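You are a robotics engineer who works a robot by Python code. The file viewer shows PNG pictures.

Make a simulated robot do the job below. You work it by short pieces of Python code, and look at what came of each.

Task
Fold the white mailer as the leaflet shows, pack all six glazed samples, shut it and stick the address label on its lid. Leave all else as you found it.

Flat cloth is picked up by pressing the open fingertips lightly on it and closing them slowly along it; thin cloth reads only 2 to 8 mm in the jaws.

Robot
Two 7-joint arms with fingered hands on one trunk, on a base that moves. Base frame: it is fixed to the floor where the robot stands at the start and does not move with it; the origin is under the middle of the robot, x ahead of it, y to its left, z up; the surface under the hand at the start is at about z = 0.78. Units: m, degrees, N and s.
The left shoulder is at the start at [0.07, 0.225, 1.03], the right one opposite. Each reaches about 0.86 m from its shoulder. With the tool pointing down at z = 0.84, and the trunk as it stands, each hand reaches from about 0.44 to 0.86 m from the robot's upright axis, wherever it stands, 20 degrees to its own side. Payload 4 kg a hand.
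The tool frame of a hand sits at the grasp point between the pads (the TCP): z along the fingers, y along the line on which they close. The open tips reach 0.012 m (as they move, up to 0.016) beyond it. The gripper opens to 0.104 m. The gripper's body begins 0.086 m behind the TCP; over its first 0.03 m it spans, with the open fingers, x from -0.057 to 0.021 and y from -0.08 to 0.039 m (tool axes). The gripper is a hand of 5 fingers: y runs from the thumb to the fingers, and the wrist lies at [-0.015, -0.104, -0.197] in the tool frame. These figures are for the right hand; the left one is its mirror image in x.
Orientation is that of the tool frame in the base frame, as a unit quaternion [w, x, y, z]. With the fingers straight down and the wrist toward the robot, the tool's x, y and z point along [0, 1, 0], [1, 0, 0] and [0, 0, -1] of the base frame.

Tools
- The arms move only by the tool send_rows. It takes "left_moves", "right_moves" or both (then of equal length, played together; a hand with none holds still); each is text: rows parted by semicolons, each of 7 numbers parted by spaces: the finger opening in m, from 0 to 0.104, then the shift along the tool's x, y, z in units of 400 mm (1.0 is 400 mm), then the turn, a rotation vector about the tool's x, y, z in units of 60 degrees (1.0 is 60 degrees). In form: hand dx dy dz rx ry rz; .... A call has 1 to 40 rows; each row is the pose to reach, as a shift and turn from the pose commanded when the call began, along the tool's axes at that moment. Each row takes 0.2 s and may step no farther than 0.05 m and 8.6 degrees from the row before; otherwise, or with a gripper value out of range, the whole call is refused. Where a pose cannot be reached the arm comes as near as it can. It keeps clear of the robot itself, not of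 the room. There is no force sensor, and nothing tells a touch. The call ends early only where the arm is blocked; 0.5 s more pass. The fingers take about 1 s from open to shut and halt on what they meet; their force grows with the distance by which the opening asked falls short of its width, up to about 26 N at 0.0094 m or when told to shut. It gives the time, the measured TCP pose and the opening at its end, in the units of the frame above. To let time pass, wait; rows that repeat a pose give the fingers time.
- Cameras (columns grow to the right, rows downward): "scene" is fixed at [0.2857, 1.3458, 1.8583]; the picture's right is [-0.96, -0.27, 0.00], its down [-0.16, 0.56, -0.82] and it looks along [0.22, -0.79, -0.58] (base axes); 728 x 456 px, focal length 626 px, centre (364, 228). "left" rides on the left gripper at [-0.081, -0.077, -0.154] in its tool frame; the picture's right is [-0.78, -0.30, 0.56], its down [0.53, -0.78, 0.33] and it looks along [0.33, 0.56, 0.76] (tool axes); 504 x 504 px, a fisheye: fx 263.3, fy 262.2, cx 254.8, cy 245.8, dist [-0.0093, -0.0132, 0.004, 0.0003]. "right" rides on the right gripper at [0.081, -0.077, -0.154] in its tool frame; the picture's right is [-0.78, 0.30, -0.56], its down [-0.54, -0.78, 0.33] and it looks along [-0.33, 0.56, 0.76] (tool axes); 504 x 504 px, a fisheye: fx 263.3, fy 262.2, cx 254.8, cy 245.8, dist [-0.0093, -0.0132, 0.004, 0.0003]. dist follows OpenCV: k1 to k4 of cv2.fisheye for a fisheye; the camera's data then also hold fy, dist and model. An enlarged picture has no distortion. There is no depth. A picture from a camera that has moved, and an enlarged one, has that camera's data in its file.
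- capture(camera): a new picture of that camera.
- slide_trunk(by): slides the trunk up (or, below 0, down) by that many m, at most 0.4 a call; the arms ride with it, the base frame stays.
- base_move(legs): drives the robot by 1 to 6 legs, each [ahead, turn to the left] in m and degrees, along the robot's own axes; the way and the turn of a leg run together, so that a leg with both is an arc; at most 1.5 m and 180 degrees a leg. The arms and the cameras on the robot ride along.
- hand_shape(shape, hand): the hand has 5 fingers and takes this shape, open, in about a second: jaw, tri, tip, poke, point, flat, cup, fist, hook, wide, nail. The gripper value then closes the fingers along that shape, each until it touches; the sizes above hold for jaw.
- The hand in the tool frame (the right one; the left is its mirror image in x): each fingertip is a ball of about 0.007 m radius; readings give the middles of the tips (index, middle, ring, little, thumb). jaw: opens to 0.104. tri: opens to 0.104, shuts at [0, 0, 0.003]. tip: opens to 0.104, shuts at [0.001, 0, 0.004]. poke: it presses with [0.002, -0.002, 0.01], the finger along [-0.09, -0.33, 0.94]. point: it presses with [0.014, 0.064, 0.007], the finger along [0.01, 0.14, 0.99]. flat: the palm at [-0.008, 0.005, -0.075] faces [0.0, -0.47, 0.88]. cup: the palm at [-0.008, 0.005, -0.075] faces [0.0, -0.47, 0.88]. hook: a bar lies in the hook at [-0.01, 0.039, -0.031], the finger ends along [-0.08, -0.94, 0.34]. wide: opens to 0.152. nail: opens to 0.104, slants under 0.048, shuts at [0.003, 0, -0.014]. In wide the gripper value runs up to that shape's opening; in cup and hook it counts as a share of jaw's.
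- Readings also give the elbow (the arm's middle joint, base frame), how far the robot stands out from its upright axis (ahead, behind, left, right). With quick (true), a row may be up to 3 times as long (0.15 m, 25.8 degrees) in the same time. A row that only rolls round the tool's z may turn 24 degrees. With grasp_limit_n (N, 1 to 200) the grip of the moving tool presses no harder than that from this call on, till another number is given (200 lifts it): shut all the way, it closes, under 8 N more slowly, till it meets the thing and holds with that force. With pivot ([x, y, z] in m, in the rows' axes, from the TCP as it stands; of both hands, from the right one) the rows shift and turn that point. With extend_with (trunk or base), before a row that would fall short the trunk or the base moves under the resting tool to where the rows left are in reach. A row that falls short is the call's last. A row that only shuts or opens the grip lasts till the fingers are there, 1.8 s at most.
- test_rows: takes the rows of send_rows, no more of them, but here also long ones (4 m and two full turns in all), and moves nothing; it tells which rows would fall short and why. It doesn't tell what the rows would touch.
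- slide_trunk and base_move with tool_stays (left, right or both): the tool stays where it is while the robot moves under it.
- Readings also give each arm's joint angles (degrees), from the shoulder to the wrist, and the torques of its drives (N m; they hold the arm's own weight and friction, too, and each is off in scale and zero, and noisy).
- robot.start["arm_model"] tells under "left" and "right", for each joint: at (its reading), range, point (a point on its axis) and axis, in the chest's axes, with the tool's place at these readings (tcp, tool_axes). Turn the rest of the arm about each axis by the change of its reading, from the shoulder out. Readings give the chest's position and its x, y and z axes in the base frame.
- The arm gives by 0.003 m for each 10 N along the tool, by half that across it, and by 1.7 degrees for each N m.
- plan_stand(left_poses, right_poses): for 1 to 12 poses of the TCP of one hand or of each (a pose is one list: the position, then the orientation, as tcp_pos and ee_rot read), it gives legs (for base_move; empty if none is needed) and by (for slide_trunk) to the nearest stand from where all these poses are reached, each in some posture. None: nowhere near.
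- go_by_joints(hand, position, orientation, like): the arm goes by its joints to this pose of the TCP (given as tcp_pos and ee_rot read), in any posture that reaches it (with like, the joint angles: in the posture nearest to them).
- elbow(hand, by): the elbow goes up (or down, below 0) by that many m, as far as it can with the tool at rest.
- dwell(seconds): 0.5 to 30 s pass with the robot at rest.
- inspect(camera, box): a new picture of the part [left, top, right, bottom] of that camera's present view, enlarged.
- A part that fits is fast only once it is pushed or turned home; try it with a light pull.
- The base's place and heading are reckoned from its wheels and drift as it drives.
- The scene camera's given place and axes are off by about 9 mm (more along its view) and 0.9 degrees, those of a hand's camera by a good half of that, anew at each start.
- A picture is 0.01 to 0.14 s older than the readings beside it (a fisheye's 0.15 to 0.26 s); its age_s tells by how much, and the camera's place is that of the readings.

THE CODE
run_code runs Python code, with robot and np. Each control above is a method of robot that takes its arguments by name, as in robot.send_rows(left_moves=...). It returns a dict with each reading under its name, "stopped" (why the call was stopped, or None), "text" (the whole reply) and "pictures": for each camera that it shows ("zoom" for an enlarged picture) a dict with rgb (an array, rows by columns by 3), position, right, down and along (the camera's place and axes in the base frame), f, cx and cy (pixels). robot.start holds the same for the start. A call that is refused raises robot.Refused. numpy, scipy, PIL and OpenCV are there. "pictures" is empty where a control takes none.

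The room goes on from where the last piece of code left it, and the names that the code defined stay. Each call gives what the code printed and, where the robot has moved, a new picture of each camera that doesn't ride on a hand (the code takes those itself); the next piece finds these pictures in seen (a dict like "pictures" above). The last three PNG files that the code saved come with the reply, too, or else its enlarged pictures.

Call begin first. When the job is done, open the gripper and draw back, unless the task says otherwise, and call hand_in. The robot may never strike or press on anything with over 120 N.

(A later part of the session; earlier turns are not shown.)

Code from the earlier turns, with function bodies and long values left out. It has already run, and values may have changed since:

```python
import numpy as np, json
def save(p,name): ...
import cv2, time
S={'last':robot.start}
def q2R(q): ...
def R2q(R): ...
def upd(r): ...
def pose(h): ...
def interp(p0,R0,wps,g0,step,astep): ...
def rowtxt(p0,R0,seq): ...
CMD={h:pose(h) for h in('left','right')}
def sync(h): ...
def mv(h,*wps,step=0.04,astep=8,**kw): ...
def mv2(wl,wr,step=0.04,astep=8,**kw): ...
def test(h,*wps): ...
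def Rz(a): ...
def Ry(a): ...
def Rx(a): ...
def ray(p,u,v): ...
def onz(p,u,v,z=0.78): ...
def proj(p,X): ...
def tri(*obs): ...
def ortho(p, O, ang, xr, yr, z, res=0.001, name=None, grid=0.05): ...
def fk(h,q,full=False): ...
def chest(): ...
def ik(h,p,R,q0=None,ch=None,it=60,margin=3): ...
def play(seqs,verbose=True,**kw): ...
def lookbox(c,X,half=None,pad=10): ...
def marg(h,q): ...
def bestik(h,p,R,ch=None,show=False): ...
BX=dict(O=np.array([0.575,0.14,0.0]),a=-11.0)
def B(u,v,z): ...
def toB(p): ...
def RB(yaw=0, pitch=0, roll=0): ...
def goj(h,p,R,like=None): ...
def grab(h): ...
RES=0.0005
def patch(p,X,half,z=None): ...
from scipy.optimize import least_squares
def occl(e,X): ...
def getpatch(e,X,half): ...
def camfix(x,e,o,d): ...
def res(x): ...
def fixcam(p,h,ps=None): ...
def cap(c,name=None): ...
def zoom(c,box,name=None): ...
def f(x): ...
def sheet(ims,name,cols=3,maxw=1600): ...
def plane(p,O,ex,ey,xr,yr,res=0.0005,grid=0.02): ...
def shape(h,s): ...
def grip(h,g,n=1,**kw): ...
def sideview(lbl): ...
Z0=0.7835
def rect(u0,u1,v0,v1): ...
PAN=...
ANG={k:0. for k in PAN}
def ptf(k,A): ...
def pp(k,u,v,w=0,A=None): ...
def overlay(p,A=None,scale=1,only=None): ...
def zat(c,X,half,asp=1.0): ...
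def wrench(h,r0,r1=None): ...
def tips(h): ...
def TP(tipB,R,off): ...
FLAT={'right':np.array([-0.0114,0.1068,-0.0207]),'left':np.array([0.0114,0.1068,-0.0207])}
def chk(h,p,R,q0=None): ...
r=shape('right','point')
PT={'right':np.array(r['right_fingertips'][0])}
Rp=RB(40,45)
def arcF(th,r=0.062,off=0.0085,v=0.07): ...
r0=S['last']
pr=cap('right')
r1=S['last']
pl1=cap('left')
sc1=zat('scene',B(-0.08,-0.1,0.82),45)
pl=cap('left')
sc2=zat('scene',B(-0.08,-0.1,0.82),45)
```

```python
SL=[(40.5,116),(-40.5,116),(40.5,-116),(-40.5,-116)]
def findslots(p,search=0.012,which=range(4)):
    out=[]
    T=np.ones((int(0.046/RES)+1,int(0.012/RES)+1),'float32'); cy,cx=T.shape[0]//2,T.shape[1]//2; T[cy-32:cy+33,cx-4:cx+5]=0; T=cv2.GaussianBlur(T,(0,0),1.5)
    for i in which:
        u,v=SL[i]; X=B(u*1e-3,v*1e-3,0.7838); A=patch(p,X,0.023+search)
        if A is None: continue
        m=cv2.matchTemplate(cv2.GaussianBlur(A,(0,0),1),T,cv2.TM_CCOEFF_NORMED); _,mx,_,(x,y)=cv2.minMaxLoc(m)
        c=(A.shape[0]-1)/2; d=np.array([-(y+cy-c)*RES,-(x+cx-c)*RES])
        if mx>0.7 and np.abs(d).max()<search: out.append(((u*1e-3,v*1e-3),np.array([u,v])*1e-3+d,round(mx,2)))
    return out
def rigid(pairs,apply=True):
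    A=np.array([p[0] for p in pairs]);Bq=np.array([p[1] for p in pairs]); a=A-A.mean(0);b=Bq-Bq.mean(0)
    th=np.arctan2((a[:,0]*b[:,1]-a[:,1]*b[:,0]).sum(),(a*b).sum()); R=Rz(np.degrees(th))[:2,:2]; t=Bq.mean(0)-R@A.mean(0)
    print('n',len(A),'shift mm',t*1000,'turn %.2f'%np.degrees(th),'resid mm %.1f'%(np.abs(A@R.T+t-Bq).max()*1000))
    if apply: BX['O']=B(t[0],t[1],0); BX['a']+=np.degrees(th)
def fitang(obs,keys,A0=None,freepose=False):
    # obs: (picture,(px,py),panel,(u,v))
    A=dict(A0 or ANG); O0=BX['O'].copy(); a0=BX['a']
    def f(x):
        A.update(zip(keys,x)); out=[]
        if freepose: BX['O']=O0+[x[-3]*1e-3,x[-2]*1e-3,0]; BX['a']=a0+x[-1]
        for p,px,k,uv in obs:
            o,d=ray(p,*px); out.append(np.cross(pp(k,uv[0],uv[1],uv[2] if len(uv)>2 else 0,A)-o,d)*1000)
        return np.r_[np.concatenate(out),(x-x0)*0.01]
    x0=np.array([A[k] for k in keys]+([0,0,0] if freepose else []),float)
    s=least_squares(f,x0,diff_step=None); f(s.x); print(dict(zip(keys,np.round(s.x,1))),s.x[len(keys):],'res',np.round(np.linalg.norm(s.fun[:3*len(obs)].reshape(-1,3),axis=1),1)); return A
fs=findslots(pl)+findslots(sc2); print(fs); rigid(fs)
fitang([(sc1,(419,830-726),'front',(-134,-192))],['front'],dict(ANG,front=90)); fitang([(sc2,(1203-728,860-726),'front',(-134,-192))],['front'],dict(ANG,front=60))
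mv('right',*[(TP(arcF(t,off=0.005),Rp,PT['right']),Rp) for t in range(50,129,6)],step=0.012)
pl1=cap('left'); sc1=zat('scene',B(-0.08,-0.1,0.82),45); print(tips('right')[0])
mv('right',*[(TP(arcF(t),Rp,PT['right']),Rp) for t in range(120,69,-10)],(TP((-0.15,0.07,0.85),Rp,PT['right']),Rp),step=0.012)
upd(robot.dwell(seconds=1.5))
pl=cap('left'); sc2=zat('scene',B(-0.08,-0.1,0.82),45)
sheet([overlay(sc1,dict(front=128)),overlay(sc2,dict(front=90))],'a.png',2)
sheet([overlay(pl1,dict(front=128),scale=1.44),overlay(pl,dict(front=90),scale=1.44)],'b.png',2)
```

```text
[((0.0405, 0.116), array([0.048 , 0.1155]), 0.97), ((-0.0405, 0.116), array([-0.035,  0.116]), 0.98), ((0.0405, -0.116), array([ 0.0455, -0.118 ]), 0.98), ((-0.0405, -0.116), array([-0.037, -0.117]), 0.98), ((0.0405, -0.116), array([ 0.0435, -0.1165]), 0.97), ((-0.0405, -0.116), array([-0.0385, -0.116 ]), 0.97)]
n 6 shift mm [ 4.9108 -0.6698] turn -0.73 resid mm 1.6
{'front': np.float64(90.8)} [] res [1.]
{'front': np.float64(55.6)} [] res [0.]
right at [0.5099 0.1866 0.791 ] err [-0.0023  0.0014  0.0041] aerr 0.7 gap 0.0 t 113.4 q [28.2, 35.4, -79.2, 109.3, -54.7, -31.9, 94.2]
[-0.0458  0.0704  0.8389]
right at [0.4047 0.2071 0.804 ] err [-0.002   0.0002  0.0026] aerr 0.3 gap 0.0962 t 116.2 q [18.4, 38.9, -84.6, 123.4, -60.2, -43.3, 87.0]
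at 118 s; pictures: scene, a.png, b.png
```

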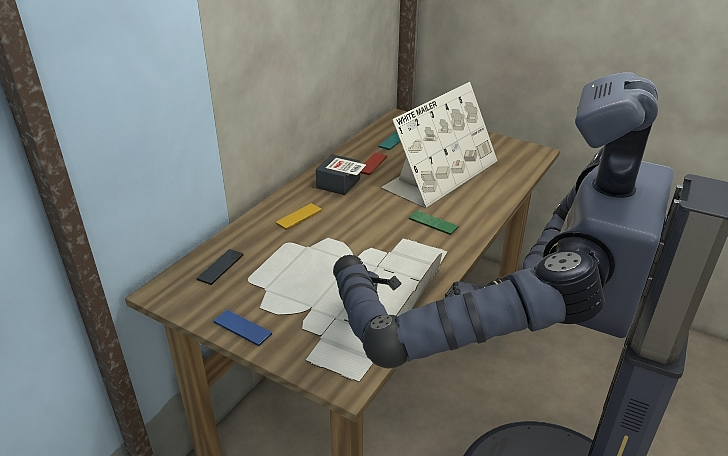

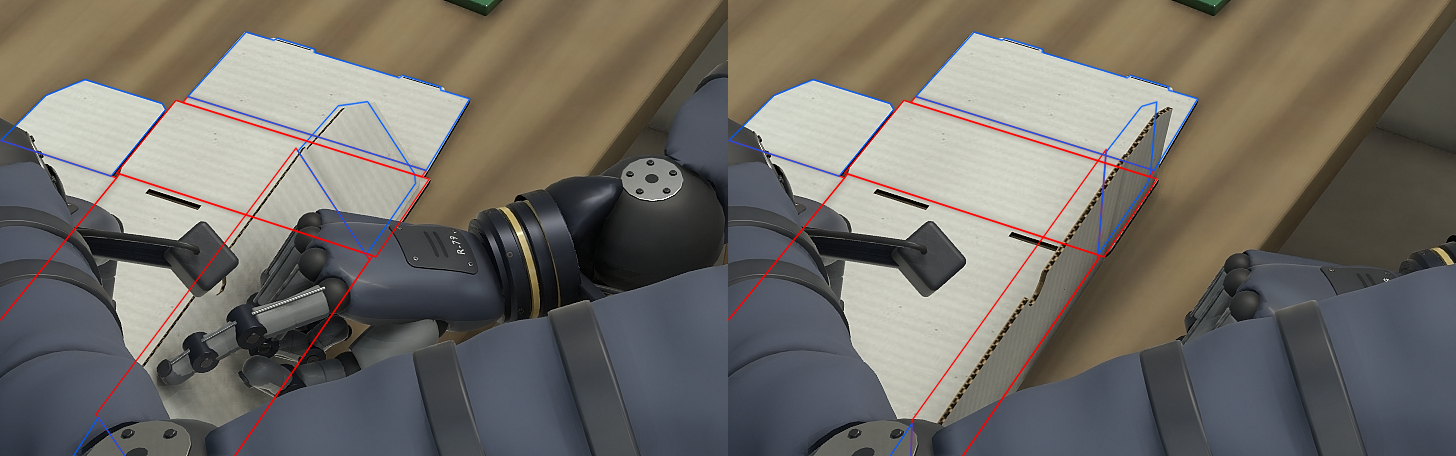

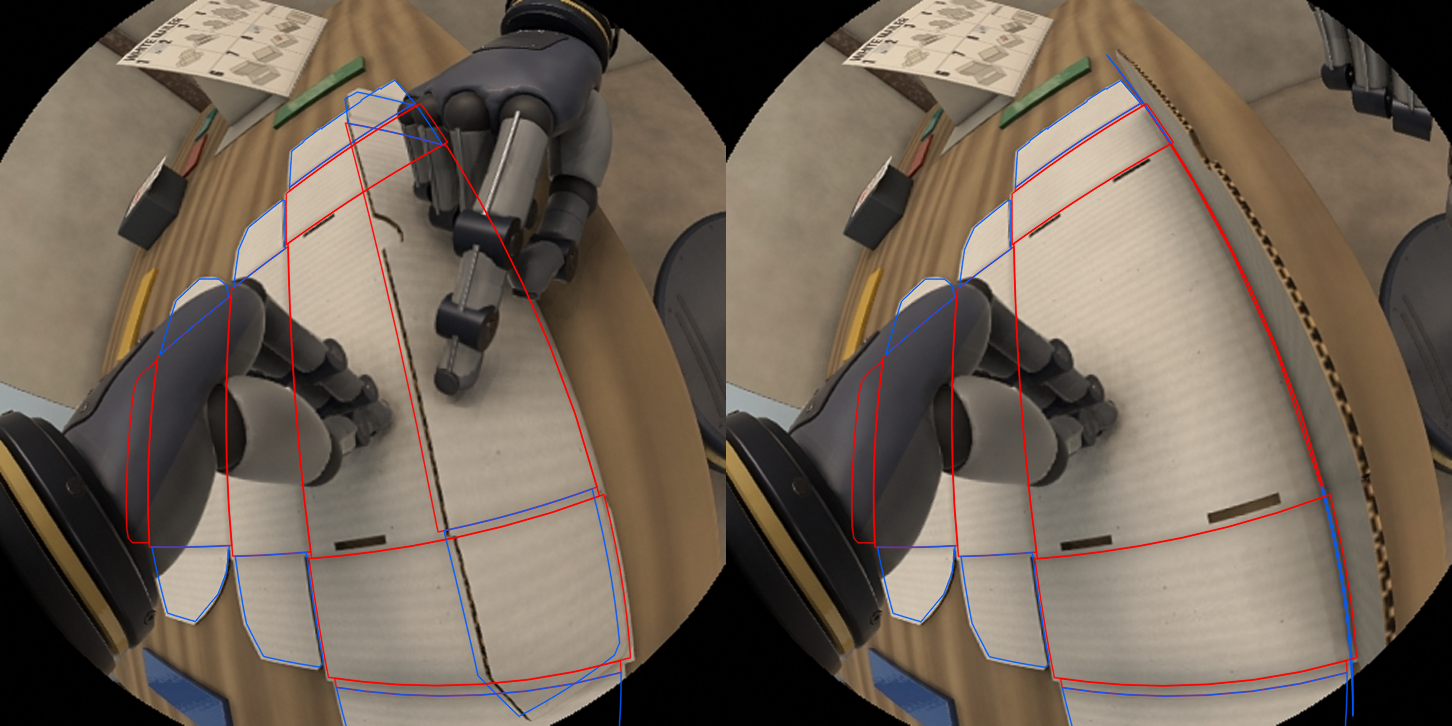

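```python
fitang([(sc1,(372,104),'front',(-134,-192))],['front'],dict(ANG,front=120)); fitang([(sc2,(1171-728,108),'front',(-134,-192))],['front'],dict(ANG,front=80))
mv('right',*[(TP(arcF(t,off=0.005),Rp,PT['right']),Rp) for t in list(range(75,141,6))+[145]],step=0.012)
pl1=cap('left'); sc1=zat('scene',B(-0.08,-0.1,0.82),45); print(tips('right')[0])
mv('right',*[(TP(arcF(t),Rp,PT['right']),Rp) for t in range(135,74,-10)],(TP((-0.14,0.07,0.86),Rp,PT['right']),Rp),step=0.012)
upd(robot.dwell(seconds=5))
pl=cap('left'); sc2=zat('scene',B(-0.08,-0.1,0.82),45)
sheet([overlay(sc1,dict(front=143)),overlay(sc2,dict(front=90))],'a.png',2)
sheet([overlay(pl1,dict(front=143),scale=1.44),overlay(pl,dict(front=90),scale=1.44)],'b.png',2)
```

```text
{'front': np.float64(125.5)} [] res [1.8]
{'front': np.float64(81.4)} [] res [0.2]
right at [0.5214 0.1857 0.7802] err [-0.0042  0.0033  0.0056] aerr 0.8 gap 0.0 t 121.3 q [28.3, 33.9, -78.4, 105.4, -58.0, -30.0, 97.8]
[-0.0337  0.0728  0.8302]
right at [0.4167 0.2071 0.8136] err [0.0002 0.0022 0.0022] aerr 0.3 gap 0.0961 t 124.7 q [20.5, 38.8, -84.5, 124.1, -57.0, -43.6, 85.6]
at 130 s; pictures: scene, a.png, b.png
```

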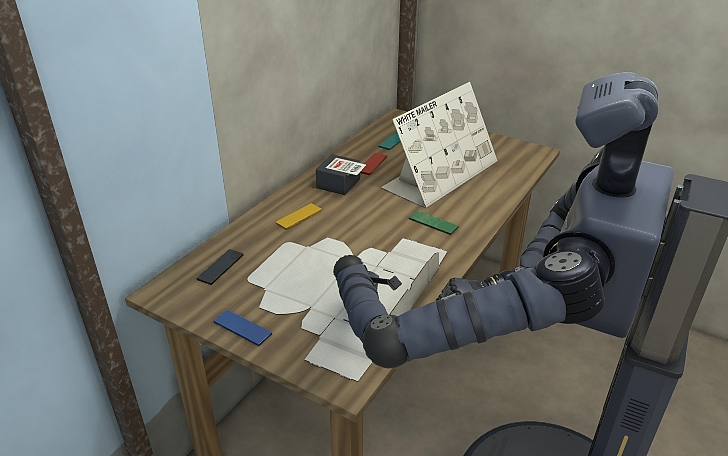

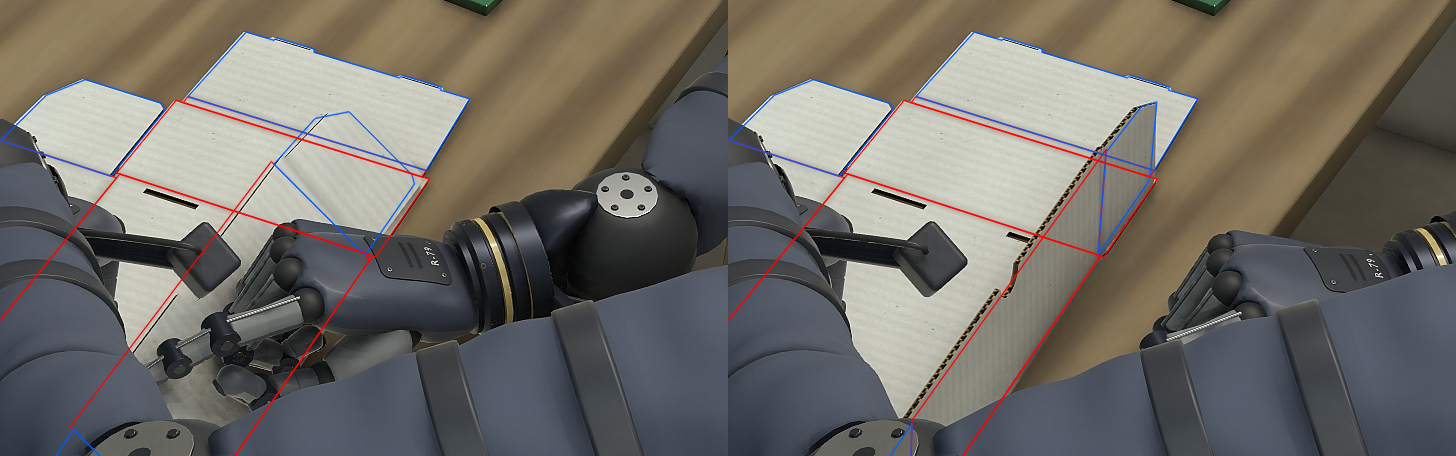

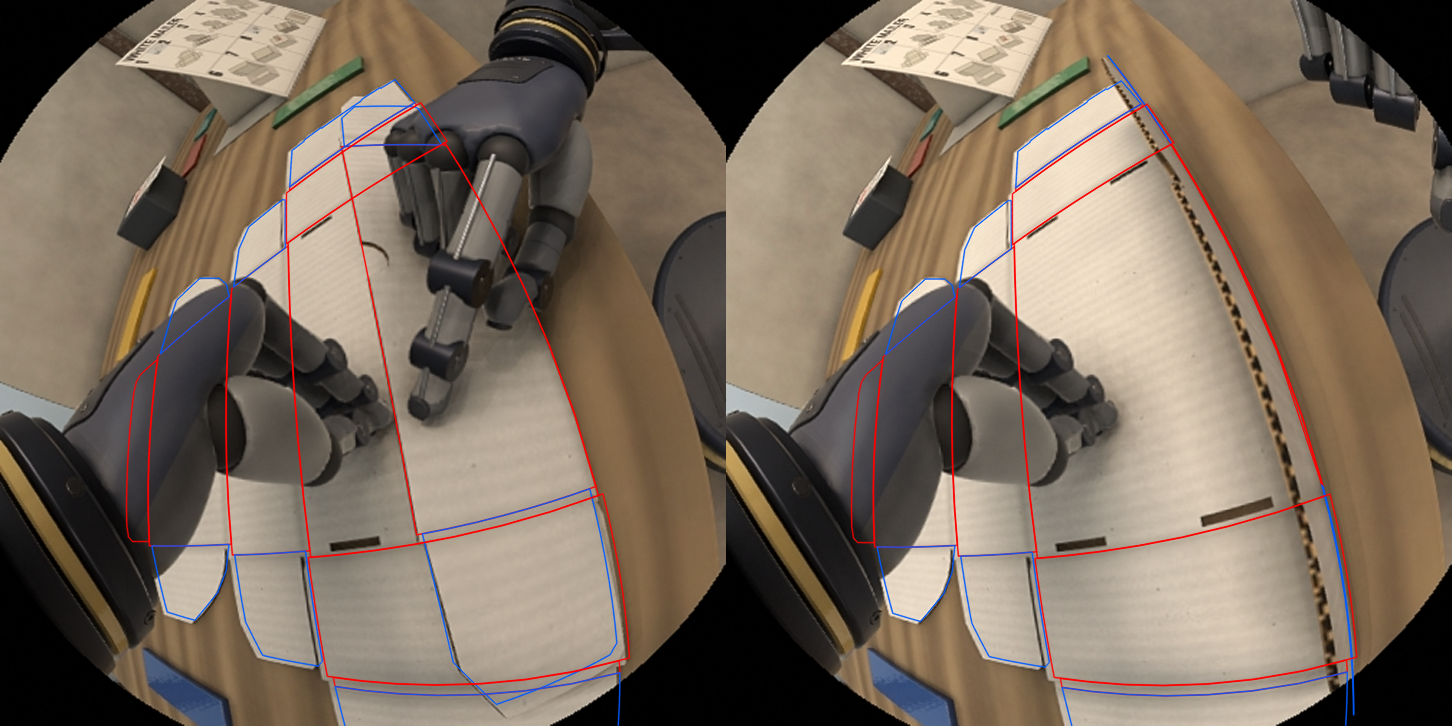

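```python
ANG['front']=91
rigid(findslots(pl)+findslots(sc2))
sc=cap('scene')
for n,(u,v) in dict(blue=(243,327),black=(220,266),yellow=(299,215),red=(374,162),teal=(390,141),green=(434,222),dispN=(345,194),dispL=(316,188),tabA=(127,300),tabB=(358,415),tabC=(560,151),tabD=(396,110),leafL=(428,207),leafR=(497,161),leafFoot=(381,187)).items(): print(n,toB(onz(sc,u,v,0.782)))
FD=np.array([0,0.8,0.6]); FN=np.array([0,-0.6,0.8])
def RF(d,n,fd=FD):
    d=np.array(d,float);d/=np.linalg.norm(d); n=np.array(n,float); n-=d*(n@d); n/=np.linalg.norm(n)
    fd=np.array(fd,float); fd/=np.linalg.norm(fd); fn=np.array([0,-fd[2],fd[1]])
    return Rz(BX['a'])@np.stack([np.cross(d,n),d,n],1)@np.stack([np.cross(fd,fn),fd,fn],1).T
def dirv(yaw,el): return np.array([np.cos(np.radians(yaw))*np.cos(np.radians(el)),np.sin(np.radians(yaw))*np.cos(np.radians(el)),-np.sin(np.radians(el))])
for yaw in(-50,-65,-80):
    R=RF(dirv(yaw,22),(0,0,1)); print(yaw); bestik('left',TP((0.235,0.18,0.79),R,FLAT['left']),R,show=True)
for th in (45,90,135):
    Q=Ry(-th)
    for yaw in(-70,-90):
        R=RF(Q@dirv(yaw,18),Q@[0,0,1]); t=Q@np.array([0.068,0.05,-0.009])+[0.0765,0,Z0]; print(th,yaw,t); bestik('left',TP(t,R,FLAT['left']),R,show=True)
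```

```text
n 5 shift mm [3.1908 0.1315] turn -0.22 resid mm 1.8
blue [0.264  0.2558 0.782 ]
black [0.4723 0.086  0.782 ]
yellow [ 0.4168 -0.2407  0.782 ]
red [ 0.3656 -0.6643  0.782 ]
teal [ 0.3878 -0.8431  0.782 ]
green [ 0.0218 -0.4061  0.782 ]
dispN [ 0.35   -0.4208  0.782 ]
dispL [ 0.4561 -0.4083  0.782 ]
tabA [0.5972 0.3173 0.782 ]
tabB [-0.1205  0.3592  0.782 ]
tabC [-0.2126 -1.07    0.782 ]
tabD [ 0.4919 -1.1153  0.782 ]
leafL [ 0.0726 -0.4774  0.782 ]
leafR [-0.0279 -0.8829  0.782 ]
leafFoot [ 0.2639 -0.5183  0.782 ]
-50
   35 [ 44.  23. -21.  37. 121. -56.  80.] [0.4164 0.5156 0.9565]
   35 [ 44.  22. -20.  37. 121. -56.  81.] [0.4162 0.5146 0.9559]
   35 [ 43.  19. -10.  37. 110. -59.  82.] [0.4142 0.5014 0.9496]
   35 [ 43.  17.  -4.  37. 104. -61.  83.] [0.4135 0.4925 0.9467]
   35 [ 43.  20. -13.  37. -67.  58. -98.] [0.4146 0.505  0.9511]
   24 [ 50.   1.  53.  37.  47. -80.  78.] [0.4304 0.4115 0.9637]
-65
-80
45 -70 [0.1309 0.05   0.8252]
   37 [ 30.  15. -14.  49. 126. -78.  31.] [0.3577 0.4863 0.896 ]
   36 [ 29.  14. -12.  49. 124. -79.  31.] [0.3566 0.4824 0.8946]
   35 [ 29.  12.  -8.  49. 120. -80.  32.] [0.3547 0.4748 0.8924]
   34 [ 29.  11.  -5.  49. 117. -81.  33.] [0.3535 0.4687 0.8909]
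   24 [  29.   12.   -8.   49.  -60.   80. -148.] [0.3547 0.4745 0.8923]
   23 [ 30.   1.  19.  49.  93. -92.  36.] [0.3511 0.4163 0.8895]
   3 [  69.   27. -132.   49.   58.   79.  169.] [0.4678 0.52   1.0437]
45 -90 [0.1309 0.05   0.8252]
   28 [ 46.  19. -31.  37. 124. -87.  32.] [0.4238 0.4914 0.9585]
   27 [ 46.  19. -29.  37. 123. -88.  32.] [0.4231 0.4896 0.9572]
   26 [ 45.  17. -23.  37. 117. -89.  33.] [0.4206 0.4823 0.9528]
   25 [  45.   17.  -24.   37.  -62.   89. -147.] [0.421  0.4836 0.9535]
   25 [ 45.  16. -19.  37. 113. -90.  34.] [0.4193 0.4778 0.9505]
   14 [  44.    6.   13.   37.   82. -101.   35.] [0.4143 0.4315 0.9424]
90 -70 [0.0855 0.05   0.8515]
   20 [ 41.  19. -54.  28. -16.  95. 148.] [0.4023 0.4886 0.934 ]
   15 [  36.   12.  -17.   28.  129. -100.  -25.] [0.3852 0.4628 0.9146]
   14 [  36.   11.  -14.   28.  126. -101.  -24.] [0.3844 0.46   0.9137]
   14 [  36.   11.  -11.   28.  124. -101.  -24.] [0.3838 0.4579 0.913 ]
   13 [  36.   10.  -10.   28.  123. -102.  -24.] [0.3835 0.4569 0.9128]
   11 [  36.    8.    1.   28.  112. -104.  -22.] [0.3815 0.4456 0.9107]
90 -90 [0.0855 0.05   0.8515]
   35 [ 31.  25. -29.  58. 127. -80. -10.] [0.3655 0.539  0.9159]
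   33 [ 30.  23. -24.  58. 123. -82.  -8.] [0.3617 0.5305 0.9098]
   30 [ 29.  21. -19.  58. 118. -85.  -7.] [0.3579 0.5208 0.904 ]
   30 [ 29.  20. -18.  58. 117. -85.  -7.] [0.3567 0.5172 0.9021]
   22 [ 28.  13.  -3.  58. 103. -93.  -4.] [0.3487 0.4823 0.8893]
   18 [ 48.  37. -72.  58. -14.  70. 154.] [0.4101 0.582  0.9847]
135 -70 [0.0348 0.05   0.8379]
135 -90 [0.0348 0.05   0.8379]
   35 [ 31.  27. -40.  51. -42.  80. 113.] [0.3606 0.5447 0.9143]
   31 [ 28.  23. -28.  51. 127. -84. -64.] [0.3496 0.5288 0.9006]
   28 [ 26.  20. -21.  51. 121. -87. -62.] [0.3439 0.5173 0.8934]
   27 [ 26.  19. -18.  51. 117. -88. -62.] [0.3413 0.511  0.8902]
   27 [ 26.  19. -18.  51. 117. -88. -61.] [0.3411 0.5104 0.8899]
   24 [ 25.  16. -12.  51. 112. -91. -60.] [0.3375 0.4994 0.8853]
at 130 s; pictures: none, as the robot has not moved
```

```python
MCP=[(8,30,-78),(-11,34,-78),(-29,30,-79),(-45,20,-83)]; CMC=(12,-30,-93)
CURL=[[(-10,30,-32),(-10,5,-33),(-9.6,-7.7,-51.7)],[(-27,26,-33),(-27,2,-36),(-26,-10,-57)],[(-41,20,-41),(-39,-2,-42),(-38,-10,-60)]]
def lerp(a,b,t): return [tuple(np.array(x)*(1-t)+np.array(y)*t) for x,y in zip(a,b)]
def handjoints(sh,g=0.104):
    t=g/0.104
    if sh=='flat':
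        T=[(11.4,96.6,-25.6),(-11.4,106.8,-20.7),(-32.5,96.5,-23.5),(-55.6,74.8,-37.3)]
        Fi=[[tuple(np.array(m)+(np.array(x)-m)*k) for k in(.53,.8,1)] for m,x in zip(MCP,T)]; Th=[(32,8,-68),(38,37,-54),(41,56,-48)]
    elif sh=='point': Fi=[[(11,53,-37),(13,62,-14),(13.8,66.6,-2)]]+CURL; Th=[(18,-15,-49),(18,12,-25),(18,33,-28)]
    elif sh=='poke': Fi=[[(5,17,-34),(3,9,-10),(2.5,5,4)]]+CURL; Th=[(10,-37,-51),(10,-12,-25),(10,1,-40)]
    else:
        Fi=[lerp([(7,16,-33),(6,8,-10),(6,4,3.6)],[(7,45,-34),(6,54,-10),(6,58.7,3.4)],t),lerp([(-11,31,-32),(-11,17,-9),(-11,4,3.7)],[(-11,62,-42),(-11,64,-13),(-11,59.7,3.6)],t),
            lerp([(-28,26,-33),(-28,14,-12),(-27.5,4,0)],[(-28,57,-43),(-28,61,-16),(-28,58.7,0)],t),lerp([(-44,14,-42),(-43,9,-24),(-43,6,-12)],[(-44,44,-50),(-43,53,-32),(-43,57,-20)],t)]
        Th=lerp([(6,-28,-47),(2,-14,-16),(0,-7.3,2.5)],[(6,-44,-49),(2,-55,-17),(0,-59,2)],t)
        if sh=='tip': Fi=Fi[:1]+CURL
    return Fi,Th
def handsph(h,sh,g=0.104):
    Fi,Th=handjoints(sh,g); out=[]
    def caps(n,a,b,r0,r1,k=4):
        for s in np.linspace(0,1,k): out.append((n,np.array(a)*(1-s)+np.array(b)*s,r0*(1-s)+r1*s))
    for n,m,f in zip(('idx','mid','ring','lit'),MCP,Fi):
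        caps(n+'P',m,f[0],9,8.5,6); caps(n+'M',f[0],f[1],8.5,8); caps(n+'D',f[1],f[2],8,7); caps('palm',m,(m[0]*0.6-6,-48,-122),11,14,8)
    caps('thB',CMC,Th[0],13,11,6); caps('thM',Th[0],Th[1],10,8.5); caps('thD',Th[1],Th[2],8.5,7)
    caps('wrist',(-15,-74,-157),(-15,-104,-197),38,44); caps('cam',(81,-77,-154),(81,-87,-168),20,22,2); caps('brk',(81,-87,-172),(15,-80,-165),8,8)
    C=np.array([o[1] for o in out])*1e-3
    if h=='left': C=C*[-1,1,1]
    return [o[0] for o in out],C,np.array([o[2] for o in out])*1e-3
def polydist(Q,poly):
    P=np.array(poly,float)*1e-3; d=np.full(len(Q),1e9); ins=np.zeros(len(Q),bool)
    for a,b in zip(P,np.roll(P,-1,0)):
        t=np.clip(((Q[:,:2]-a)@(b-a))/((b-a)@(b-a)),0,1); d=np.minimum(d,np.linalg.norm(Q[:,:2]-a-t[:,None]*(b-a),axis=1))
        if a[1]!=b[1]: ins^=((a[1]>Q[:,1])!=(b[1]>Q[:,1]))&(Q[:,0]<(b[0]-a[0])*(Q[:,1]-a[1])/(b[1]-a[1])+a[0])
    d[ins]=0; return np.hypot(d,Q[:,2])
def worldsph(h,sh,P,R,g=0.104):
    N,C,r=handsph(h,sh,g); return N,(P+C@R.T-BX['O'])@Rz(BX['a'])-[0,0,Z0],r
def clear(h,sh,P,R,A=None,g=0.104,lim=0.006,skip=()):
    N,W,r=worldsph(h,sh,P,R,g); out={}
    d=W[:,2]+0.002-r; i=d.argmin()
    if d[i]<lim: out['table']=(N[i],round(d[i]*1000))
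    for k in PAN:
        if k in skip: continue
        Rk,t=ptf(k,A or ANG); d=polydist((W-t)@Rk,PAN[k][3])-r-0.0015; i=d.argmin()
        if d[i]<lim: out[k]=(N[i],round(d[i]*1000))
    return out
def handhand(a,b):
    N1,W1,r1=worldsph(*a);N2,W2,r2=worldsph(*b); D=np.linalg.norm(W1[:,None]-W2[None],axis=2)-r1[:,None]-r2[None]; i,j=np.unravel_index(D.argmin(),D.shape); return N1[i],N2[j],round(D[i,j]*1000)
def backpose(th,r,v,yaw,el,roll=None):
    Q=Ry(-th); n=Ry(-(th if roll is None else roll))@[0,0,1]
    R=RF(dirv(yaw,el),n); t=Q@np.array([r,v,-0.0085])+[0.0765,0,Z0]
    return TP(t,R,FLAT['left']),R
R0=RF(dirv(-60,22),(0,0,1))
BP=[(0,(TP((0.222,0.19,0.789),R0,FLAT['left']),R0)),(4,(TP((0.228,0.16,0.789),R0,FLAT['left']),R0))]+[(a[0],backpose(*a)) for a in((12,0.15,0.125,-62,18,5),(25,0.14,0.09,-70,8,20),(45,0.12,0.06,-85,0),(70,0.10,0.045,-97,0),(90,0.09,0.045,-101,0),(115,0.09,0.045,-99,6),(137,0.09,0.045,-96,11))]
c0,C0=chest()
for fw,dz in((0.0,-0.1),(0.06,-0.1),(0.09,-0.1)):
    ch=(c0+C0[:,0]*fw+[0,0,dz],C0); q=np.array([44,22,-20,37,121,-56,81.]); print(fw,dz)
    for th,(p,R) in BP:
        q,e,a,pts=ik('left',p,R,q,ch); print('  ',th,np.round(q),'e %.3f m %.0f'%(e,marg('left',q)),toB(pts[3]), clear('left','flat',p,R,dict(ANG,back=th)) if fw==0 else '')
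for yaw,pit,u,v in((90,35,-0.055,0.0),(90,30,-0.055,-0.02),(85,33,-0.055,-0.02),(80,30,-0.05,-0.04)):
    R=RB(yaw,pit); p=TP((u,v,0.791),R,PT['right']); print(yaw,pit,clear('right','point',p,R,dict(ANG,back=137),lim=0.012)); chk('right',p,R)
```

```text
0.0 -0.1
   0 [ 51.  25. -15.  41. 111. -70.  93.] e 0.000 m 39 [-0.2152  0.3504  0.8899] {'table': ('midD', 1)}
   4 [ 50.  22. -11.  44. 105. -69.  95.] e 0.000 m 42 [-0.2113  0.3306  0.881 ] {'table': ('midD', 1), 'dL': ('midD', -9)}
   12 [ 49.  18.  -7.  45. 104. -71.  91.] e 0.000 m 41 [-0.2089  0.3111  0.8729] {'lid': ('ringD', 4), 'dL': ('idxD', -9)}
   25 [ 54.  14.  -3.  33. 108. -86.  68.] e 0.000 m 29 [-0.189   0.2904  0.8912] {'lid': ('ringD', -8), 'dL': ('midM', -10)}
   45 [  68.   11.   -7.    5.  107. -109.   31.] e 0.015 m 3 [-0.1512  0.2746  0.9624] {'back': ('litM', -9), 'lid': ('litM', -8), 'eBL': ('litM', -7), 'dL': ('palm', -12)}
   70 [  70.   18.  -71.   18.  161. -112.    5.] e 0.018 m 3 [-0.1572  0.2971  0.9607] {'back': ('ringD', -2), 'lid': ('thD', -5), 'eBL': ('litP', 2), 'dL': ('thB', -13)}
   90 [  73.   20.  -93.   22.  161. -112.  -20.] e 0.041 m 3 [-0.1561  0.3062  0.9726] {'back': ('ringD', -2), 'lid': ('idxD', 0), 'dL': ('thB', -5)}
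   115 [  59.   30.  -53.   51.  134. -100.  -27.] e 0.000 m 15 [-0.202   0.3643  0.9236] {'back': ('ringD', -2), 'lid': ('idxD', 0), 'dL': ('thB', -5)}
   137 [ 51.  37. -47.  70. 123. -90. -39.] e 0.000 m 25 [-0.2405  0.3994  0.9026] {'back': ('ringD', -2), 'lid': ('midD', 0), 'dL': ('thB', -2)}
0.06 -0.1
   0 [ 36.  32. -13.  66. 113. -65. 102.] e 0.000 m 50 [-0.2191  0.3854  0.8482] 
   4 [ 36.  28. -10.  67. 107. -64. 105.] e 0.000 m 51 [-0.2124  0.3627  0.8372] 
   12 [ 35.  23.  -7.  69. 105. -67. 100.] e 0.000 m 46 [-0.2078  0.3381  0.8264] 
   25 [ 37.  17.  -3.  62. 111. -80.  79.] e 0.000 m 35 [-0.1921  0.3097  0.8262] 
   45 [  46.   17.  -12.   47.  122. -100.   48.] e 0.000 m 15 [-0.1582  0.3066  0.8591] 
   70 [  51.   21.  -29.   45.  131. -109.   21.] e 0.000 m 6 [-0.1456  0.3241  0.8847] 
   90 [  51.   26.  -38.   52.  134. -108.   -0.] e 0.000 m 7 [-0.1566  0.3475  0.8856] 
   115 [ 45.  36. -39.  73. 128. -97. -17.] e 0.000 m 18 [-0.1954  0.3949  0.8793] 
   137 [ 39.  42. -37.  87. 120. -87. -32.] e 0.000 m 28 [-0.2298  0.4243  0.8761] 
0.09 -0.1
   0 [ 30.  35. -11.  74. 114. -62. 105.] e 0.000 m 50 [-0.2189  0.4     0.8378] 
   4 [ 30.  30.  -9.  76. 108. -62. 108.] e 0.000 m 53 [-0.2113  0.377   0.8255] 
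   12 [ 29.  25.  -6.  77. 106. -65. 103.] e 0.000 m 48 [-0.2058  0.3506  0.8128] 
   25 [ 31.  19.  -2.  71. 112. -79.  83.] e 0.000 m 36 [-0.1904  0.3178  0.8074] 
   45 [ 39.  19. -10.  59. 123. -97.  52.] e 0.000 m 18 [-0.1586  0.3171  0.8324] 
   70 [  44.   24.  -26.   58.  132. -105.   25.] e 0.000 m 10 [-0.1451  0.3413  0.8587] 
   90 [  44.   29.  -34.   64.  134. -105.    4.] e 0.000 m 10 [-0.1543  0.3657  0.8658] 
   115 [ 39.  38. -35.  82. 128. -95. -14.] e 0.000 m 20 [-0.1904  0.408   0.8672] 
   137 [ 33.  44. -33.  95. 120. -86. -30.] e 0.000 m 29 [-0.2242  0.4352  0.8683] 
90 35 {'table': ('thM', -12), 'base': ('thB', -12), 'front': ('thB', 5), 'back': ('palm', 5), 'lid': ('palm', 3), 'eFR': ('thB', 7), 'eBR': ('palm', 11), 'dR': ('palm', 6), 'sR': ('thB', 3)}
right [ 37.  34. -60.  75. -51.  53.  85.] e 0.000 a 0.0 marg 57 elbow [-0.2778 -0.4089  0.9452] wrist [-0.0262 -0.2519  0.8528]
90 30 {'table': ('thM', -6), 'base': ('thM', -10), 'front': ('thB', 5), 'back': ('palm', 4), 'lid': ('palm', -3), 'eFR': ('thB', 5), 'eBR': ('palm', 9), 'dR': ('palm', -2), 'sR': ('thB', -2)}
right [ 45.  40. -72.  79. -46.  48.  86.] e 0.000 a 0.0 marg 63 elbow [-0.2644 -0.4344  0.9807] wrist [-0.0262 -0.2656  0.8745]
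85 33 {'table': ('thM', -10), 'base': ('thM', -10), 'front': ('thB', -3), 'back': ('palm', 12), 'lid': ('palm', 6), 'eFR': ('thB', -3), 'dR': ('palm', 6), 'sR': ('thB', -5)}
right [ 36.  40. -62.  82. -50.  46.  87.] e 0.000 a 0.0 marg 62 elbow [-0.2928 -0.4368  0.9573] wrist [-0.0481 -0.2712  0.8615]
80 30 {'table': ('thM', -6), 'base': ('thM', -10), 'front': ('thM', -3), 'eFR': ('thB', -9), 'dR': ('palm', 4), 'sR': ('thM', -6)}
right [ 40.  46. -69.  87. -47.  37.  89.] e 0.000 a 0.0 marg 57 elbow [-0.2959 -0.463   0.9833] wrist [-0.0643 -0.2869  0.8745]
at 130 s; pictures: none, as the robot has not moved
```

```python
mv2([(B(0.02,0.06,0.83),None),(B(0.02,0.17,0.95),RB(-60))],[(TP((-0.14,0.0,0.93),Rp,PT['right']),Rp),(B(0.0,-0.17,0.95),RB(60))])
r=upd(robot.slide_trunk(by=-0.05)); r=upd(robot.base_move(legs=[[0.08,0]])); sync('left');sync('right'); upd(robot.dwell(seconds=0.6))
pl=cap('left');pr=cap('right'); fs=findslots(pl)+findslots(pr); rigid(fs)
sheet([overlay(pl,scale=1.5),overlay(pr,scale=1.5)],'a.png',2)
best=[]
for sh,off in(('flat',FLAT['right']),('point',PT['right'])):
  for yaw in(80,85,90,95):
    for pit in((5,10,15,20) if sh=='flat' else (10,20,24)):
      for roll in(-10,0,10):
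        for u in(-0.06,-0.05,-0.04,-0.03,-0.02,-0.01):
            R=RB(yaw,pit,roll); p=TP((u,-0.02,0.7915),R,off); c=clear('right',sh,p,R,dict(ANG,back=138),lim=0.03)
            m=min(v[1] for k,v in c.items() if k not in('base','table'))
            if c['base'][1]>=-2: best.append((m,sh,yaw,pit,roll,u,c))
best.sort(key=lambda x:-x[0])
for b in best[:4]+[b for b in best if b[1]=='point'][:3]: print(b)
```

```text
left at [0.6309 0.3018 0.949 ] err [ 0.0006 -0.0023 -0.001 ] aerr 0.1 gap 0.0 t 132.8 q [83.3, 54.4, -84.7, 99.7, 97.1, -54.9, -18.6]
right at [ 0.5397 -0.024   0.9493] err [-0.0011  0.0006 -0.0007] aerr 0.5 gap 0.0961 t 132.8 q [104.1, 53.3, -112.0, 105.8, 104.4, -41.4, -14.2]
n 8 shift mm [-3.3125  0.    ] turn 0.21 resid mm 1.6
(0, 'flat', 85, 20, 0, -0.01, {'table': ('ringD', 2), 'base': ('ringD', -1), 'front': ('thM', 0), 'back': ('palm', 3), 'lid': ('litP', 9), 'eFR': ('thB', 1), 'eBR': ('palm', 2), 'dR': ('palm', 7), 'sR': ('thB', 6), 'spR': ('thB', 26)})
(-4, 'flat', 85, 15, 0, -0.01, {'table': ('midD', 3), 'base': ('midD', 0), 'front': ('thM', 0), 'back': ('palm', -4), 'lid': ('litP', 0), 'eFR': ('thB', 1), 'eBR': ('palm', -4), 'dR': ('palm', -3), 'sR': ('thB', 16)})
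(-5, 'flat', 90, 15, 0, -0.02, {'table': ('midD', 3), 'base': ('midD', 0), 'front': ('thD', -5), 'back': ('palm', -4), 'lid': ('litP', 0), 'eFR': ('thM', 0), 'eBR': ('palm', -3), 'dR': ('palm', -4), 'sR': ('thM', 16)})
(-5, 'flat', 90, 20, 0, -0.02, {'table': ('ringD', 2), 'base': ('ringD', -1), 'front': ('thD', -5), 'back': ('palm', 3), 'lid': ('palm', 8), 'eFR': ('thM', 0), 'eBR': ('palm', 2), 'dR': ('palm', 6), 'sR': ('thB', 6), 'spR': ('thB', 24), 'iR': ('thB', 29)})
(-9, 'point', 80, 20, 0, -0.05, {'table': ('idxD', 3), 'base': ('idxD', -1), 'front': ('thB', -7), 'back': ('litP', 14), 'lid': ('palm', -9), 'eFR': ('thB', -8), 'eBR': ('palm', 24), 'dR': ('palm', -8), 'sR': ('thB', 14)})
(-9, 'point', 80, 20, 10, -0.06, {'table': ('idxD', 3), 'base': ('idxD', -1), 'front': ('thB', -9), 'back': ('palm', 9), 'lid': ('palm', -4), 'eFR': ('thB', -7), 'eBR': ('palm', 16), 'dR': ('wrist', -6), 'sR': ('litM', 13)})
(-9, 'point', 85, 20, 0, -0.06, {'table': ('idxD', 3), 'base': ('idxD', -1), 'front': ('thB', -9), 'back': ('litP', 18), 'lid': ('palm', -7), 'eFR': ('thB', -9), 'eBR': ('palm', 27), 'dR': ('wrist', -9), 'sR': ('thB', 14)})
at 136 s; pictures: scene, a.png
```

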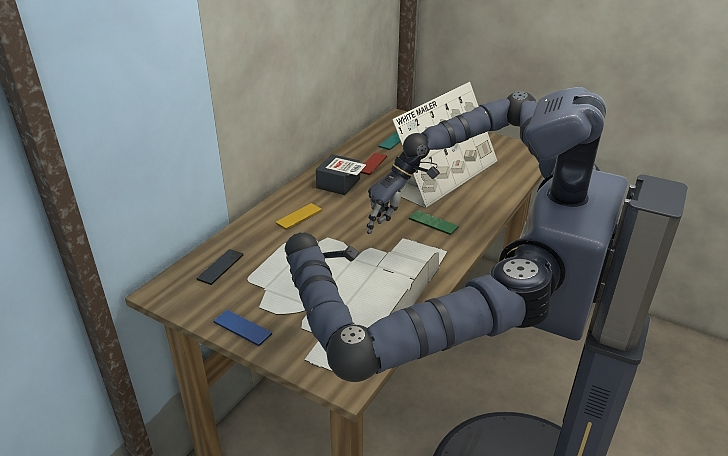

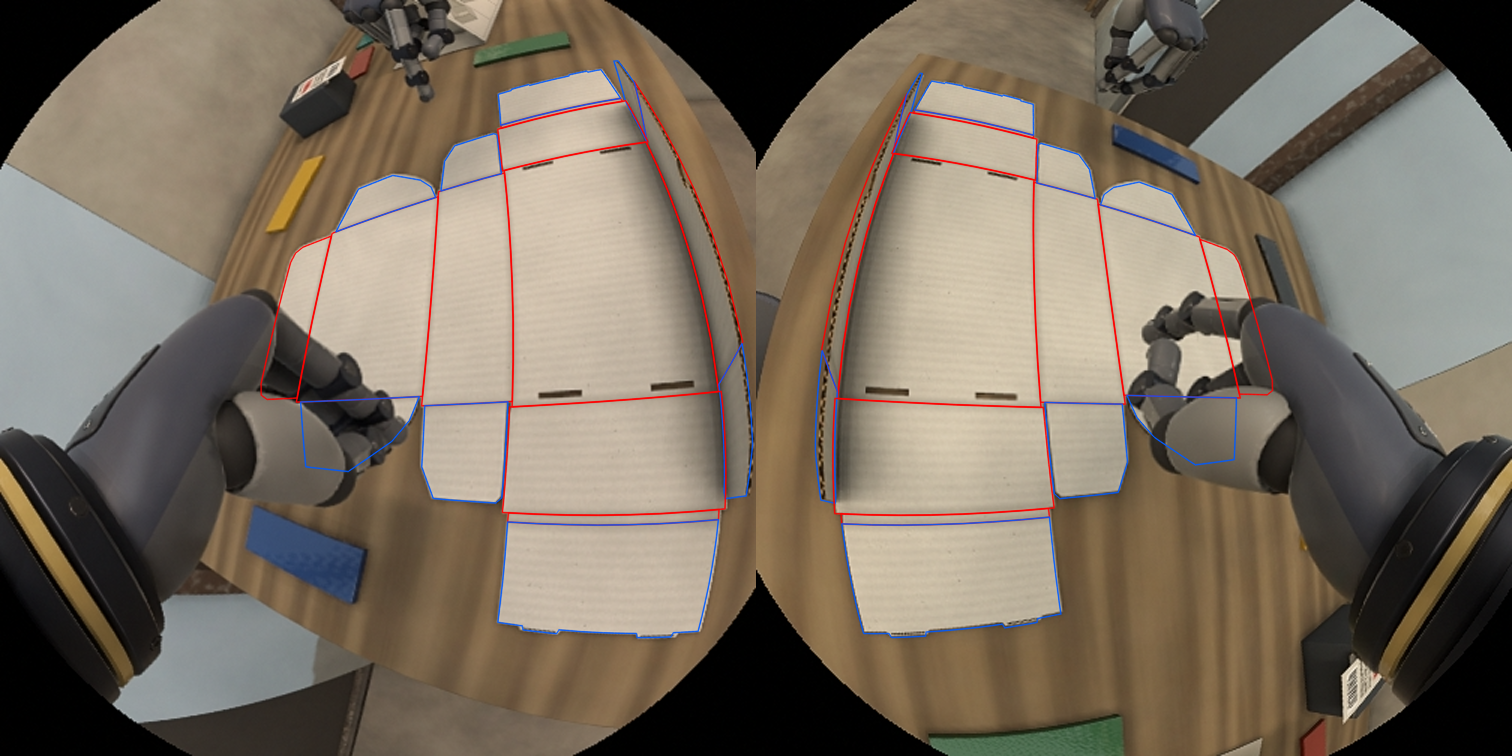

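```python
r=shape('right','flat'); r=shape('left','flat'); print(r['right_fingertips'],r['left_fingertips'])
Rh=RB(85,17,0)
mv('right',(TP((-0.01,-0.02,0.90),Rh,FLAT['right']),Rh),(TP((-0.01,-0.02,0.81),Rh,FLAT['right']),Rh)); r0=S['last']; print(tips('right'))
for z in(0.796,0.791,0.786,0.782):
    mv('right',(TP((-0.01,-0.02,z),Rh,FLAT['right']),Rh),verbose=False); print(z,toB(pose('right')[0]-CMD['right'][0]+BX['O']),tips('right')[:3,2],wrench('right',r0))
R0=RF(dirv(-60,22),(0,0,1)); p0=TP((0.21,0.22,0.92),R0,FLAT['left'])
q=chk('left',p0,R0,[36,32,-13,66,113,-65,102]); goj('left',p0,R0,q)
pr=cap('right'); sheet([overlay(pr,scale=1.5),overlay(cap('left'),scale=1.5)],'a.png',2)
```

```text
[[0.0112, 0.0958, -0.0251], [-0.0114, 0.106, -0.0193], [-0.0329, 0.098, -0.0238], [-0.0553, 0.0763, -0.0357], [0.0403, 0.0556, -0.0469]] [[-0.0118, 0.092, -0.0198], [0.0109, 0.1034, -0.0154], [0.0332, 0.0901, -0.0158], [0.0563, 0.0688, -0.0298], [-0.0434, 0.0546, -0.0443]]
right at [0.5214 0.0372 0.7588] err [ 0.0011  0.0011 -0.0002] aerr 0.2 gap 0.0961 t 140.1 q [68.0, 56.8, -101.0, 108.7, 122.8, -26.7, -68.7]
[[-0.0322 -0.0286  0.811 ]
 [-0.0087 -0.0192  0.8084]
 [ 0.0119 -0.0301  0.8103]
 [ 0.032  -0.0563  0.8153]
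 [-0.0655 -0.0687  0.8206]]
0.796 [ 0.0016  0.0011 -0.0009] [0.7963 0.7937 0.7956] [ 0.5179  0.5881 -0.079 ]
0.791 [ 0.0016  0.0008 -0.0003] [0.7918 0.7892 0.7911] [-0.4798 -1.1334  1.7048]
0.786 [ 0.0014 -0.0001  0.0022] [0.7899 0.789  0.7899] [-0.9842 -2.0189  5.2414]
0.782 [ 0.0016 -0.0004  0.0029] [0.7886 0.7884 0.7884] [-0.0646 -1.2307  7.2788]
left [ 33.  38.  -5.  79. 111. -67. 116.] e 0.000 a 0.0 marg 48 elbow [-0.2171  0.4172  0.9124] wrist [0.0768 0.4437 1.0096]
left [0.2009 0.2583 1.0234] [49.2, 59.6, -48.7, 79.2, 151.8, -48.2, 96.2] 145.7
at 146 s; pictures: scene, a.png
```

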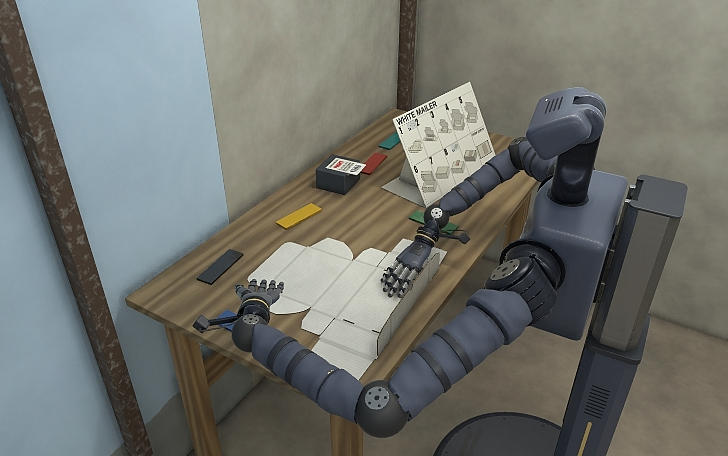

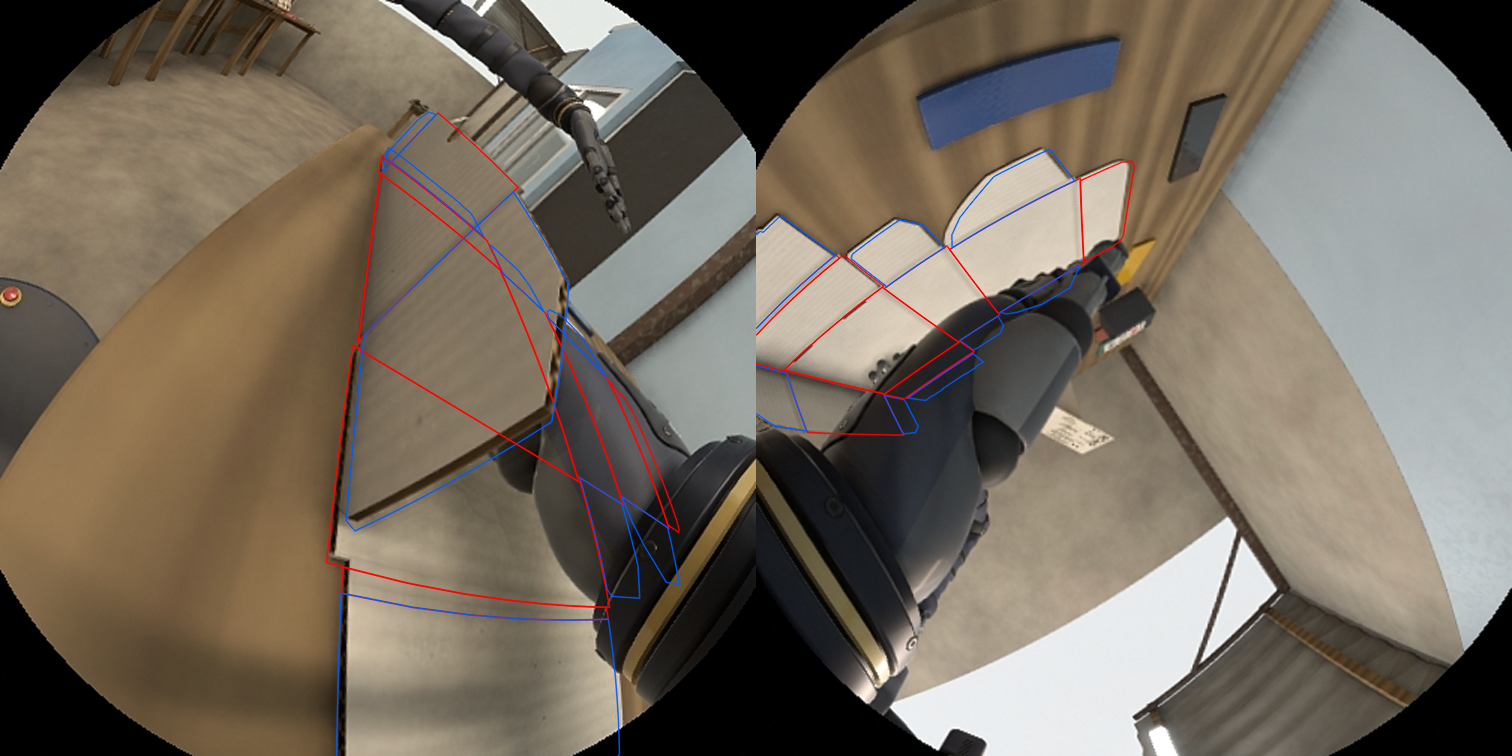

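```python
R0=RF(dirv(-60,26),(0,0,1))
mv('left',(TP((0.215,0.191,0.83),R0,FLAT['left']),R0),(TP((0.215,0.191,0.803),R0,FLAT['left']),R0),step=0.02); r0=S['last']; print(tips('left'),S['last']['left_fingertips'])
for z in(0.796,0.791,0.787):
    mv('left',(TP((0.215,0.191,z),R0,FLAT['left']),R0),verbose=False); print(z,toB(pose('left')[0]-CMD['left'][0]+BX['O']),tips('left')[:3,2],wrench('left',r0))
print(tips('left'))
sheet([zat('left',B(0.22,0.18,0.785),45),zat('scene',B(0.22,0.18,0.785),35)],'a.png',2)
```

```text
left at [0.8224 0.3184 0.9069] err [-0.0005 -0.0001 -0.0006] aerr 0.4 gap 0.0 t 147.7 q [38.8, 48.5, -42.9, 72.1, 140.7, -47.9, 91.2]
[[0.2308 0.2089 0.812 ]
 [0.2161 0.191  0.803 ]
 [0.1924 0.1871 0.8096]
 [0.163  0.1931 0.8222]
 [0.2358 0.2572 0.8355]] [[-0.0114, 0.095, -0.0226], [0.0103, 0.1066, -0.0194], [0.0328, 0.0968, -0.024], [0.0551, 0.0765, -0.0361], [-0.0401, 0.0564, -0.047]]
0.796 [-0.0011  0.001  -0.0008] [0.8057 0.7959 0.8025] [ 0.1557 -0.1117 -0.2353]
0.791 [-0.0003  0.0005 -0.0013] [0.8003 0.7904 0.7969] [-0.5454  0.5763  0.3225]
0.787 [ 0.001   0.0003 -0.002 ] [0.7955 0.7866 0.7923] [0.0011 0.3508 0.7532]
[[0.2328 0.2094 0.7955]
 [0.2169 0.1913 0.7866]
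 [0.1938 0.1874 0.7923]
 [0.1645 0.1935 0.8048]
 [0.2374 0.2575 0.818 ]]
at 151 s; pictures: scene, a.png
```

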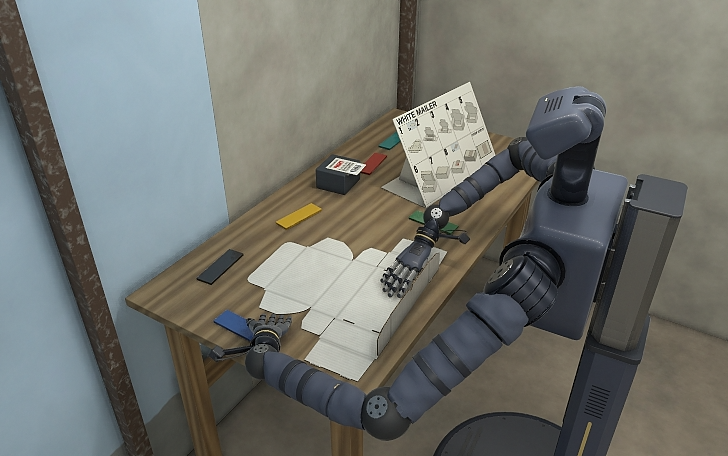

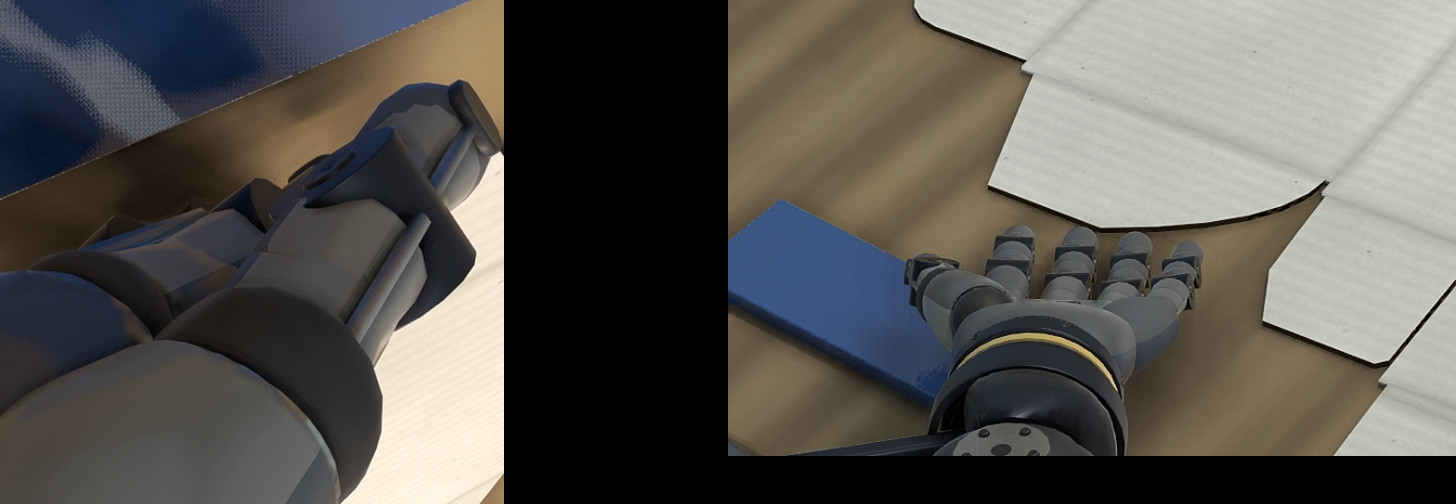

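```python
mv('left',(TP((0.222,0.190,0.7845),R0,FLAT['left']),R0)); print(tips('left')[:3],wrench('left',r0))
mv('left',(TP((0.228,0.172,0.7845),R0,FLAT['left']),R0),step=0.003); print(tips('left')[:3],wrench('left',r0))
z=zat('scene',B(0.2,0.14,0.785),38); sheet([z,overlay(z)],'a.png',2)
```

```text
left at [0.8281 0.3163 0.8888] err [-0.0015  0.0002 -0.0002] aerr 0.2 gap 0.0 t 151.2 q [38.9, 45.5, -42.5, 67.0, 140.4, -50.1, 88.4]
[[0.2373 0.208  0.7948]
 [0.2218 0.1893 0.7878]
 [0.1983 0.186  0.7916]] [-0.7764  0.9775  1.6156]
left at [0.8326 0.2992 0.8898] err [0.0008 0.0019 0.0008] aerr 0.7 gap 0.0 t 153.1 q [39.9, 44.1, -43.5, 67.8, 138.7, -47.8, 89.8]
[[0.2456 0.1928 0.7959]
 [0.2308 0.1746 0.7861]
 [0.2067 0.1707 0.7923]] [-2.9442  6.1456  4.4571]
at 153 s; pictures: scene, a.png
```

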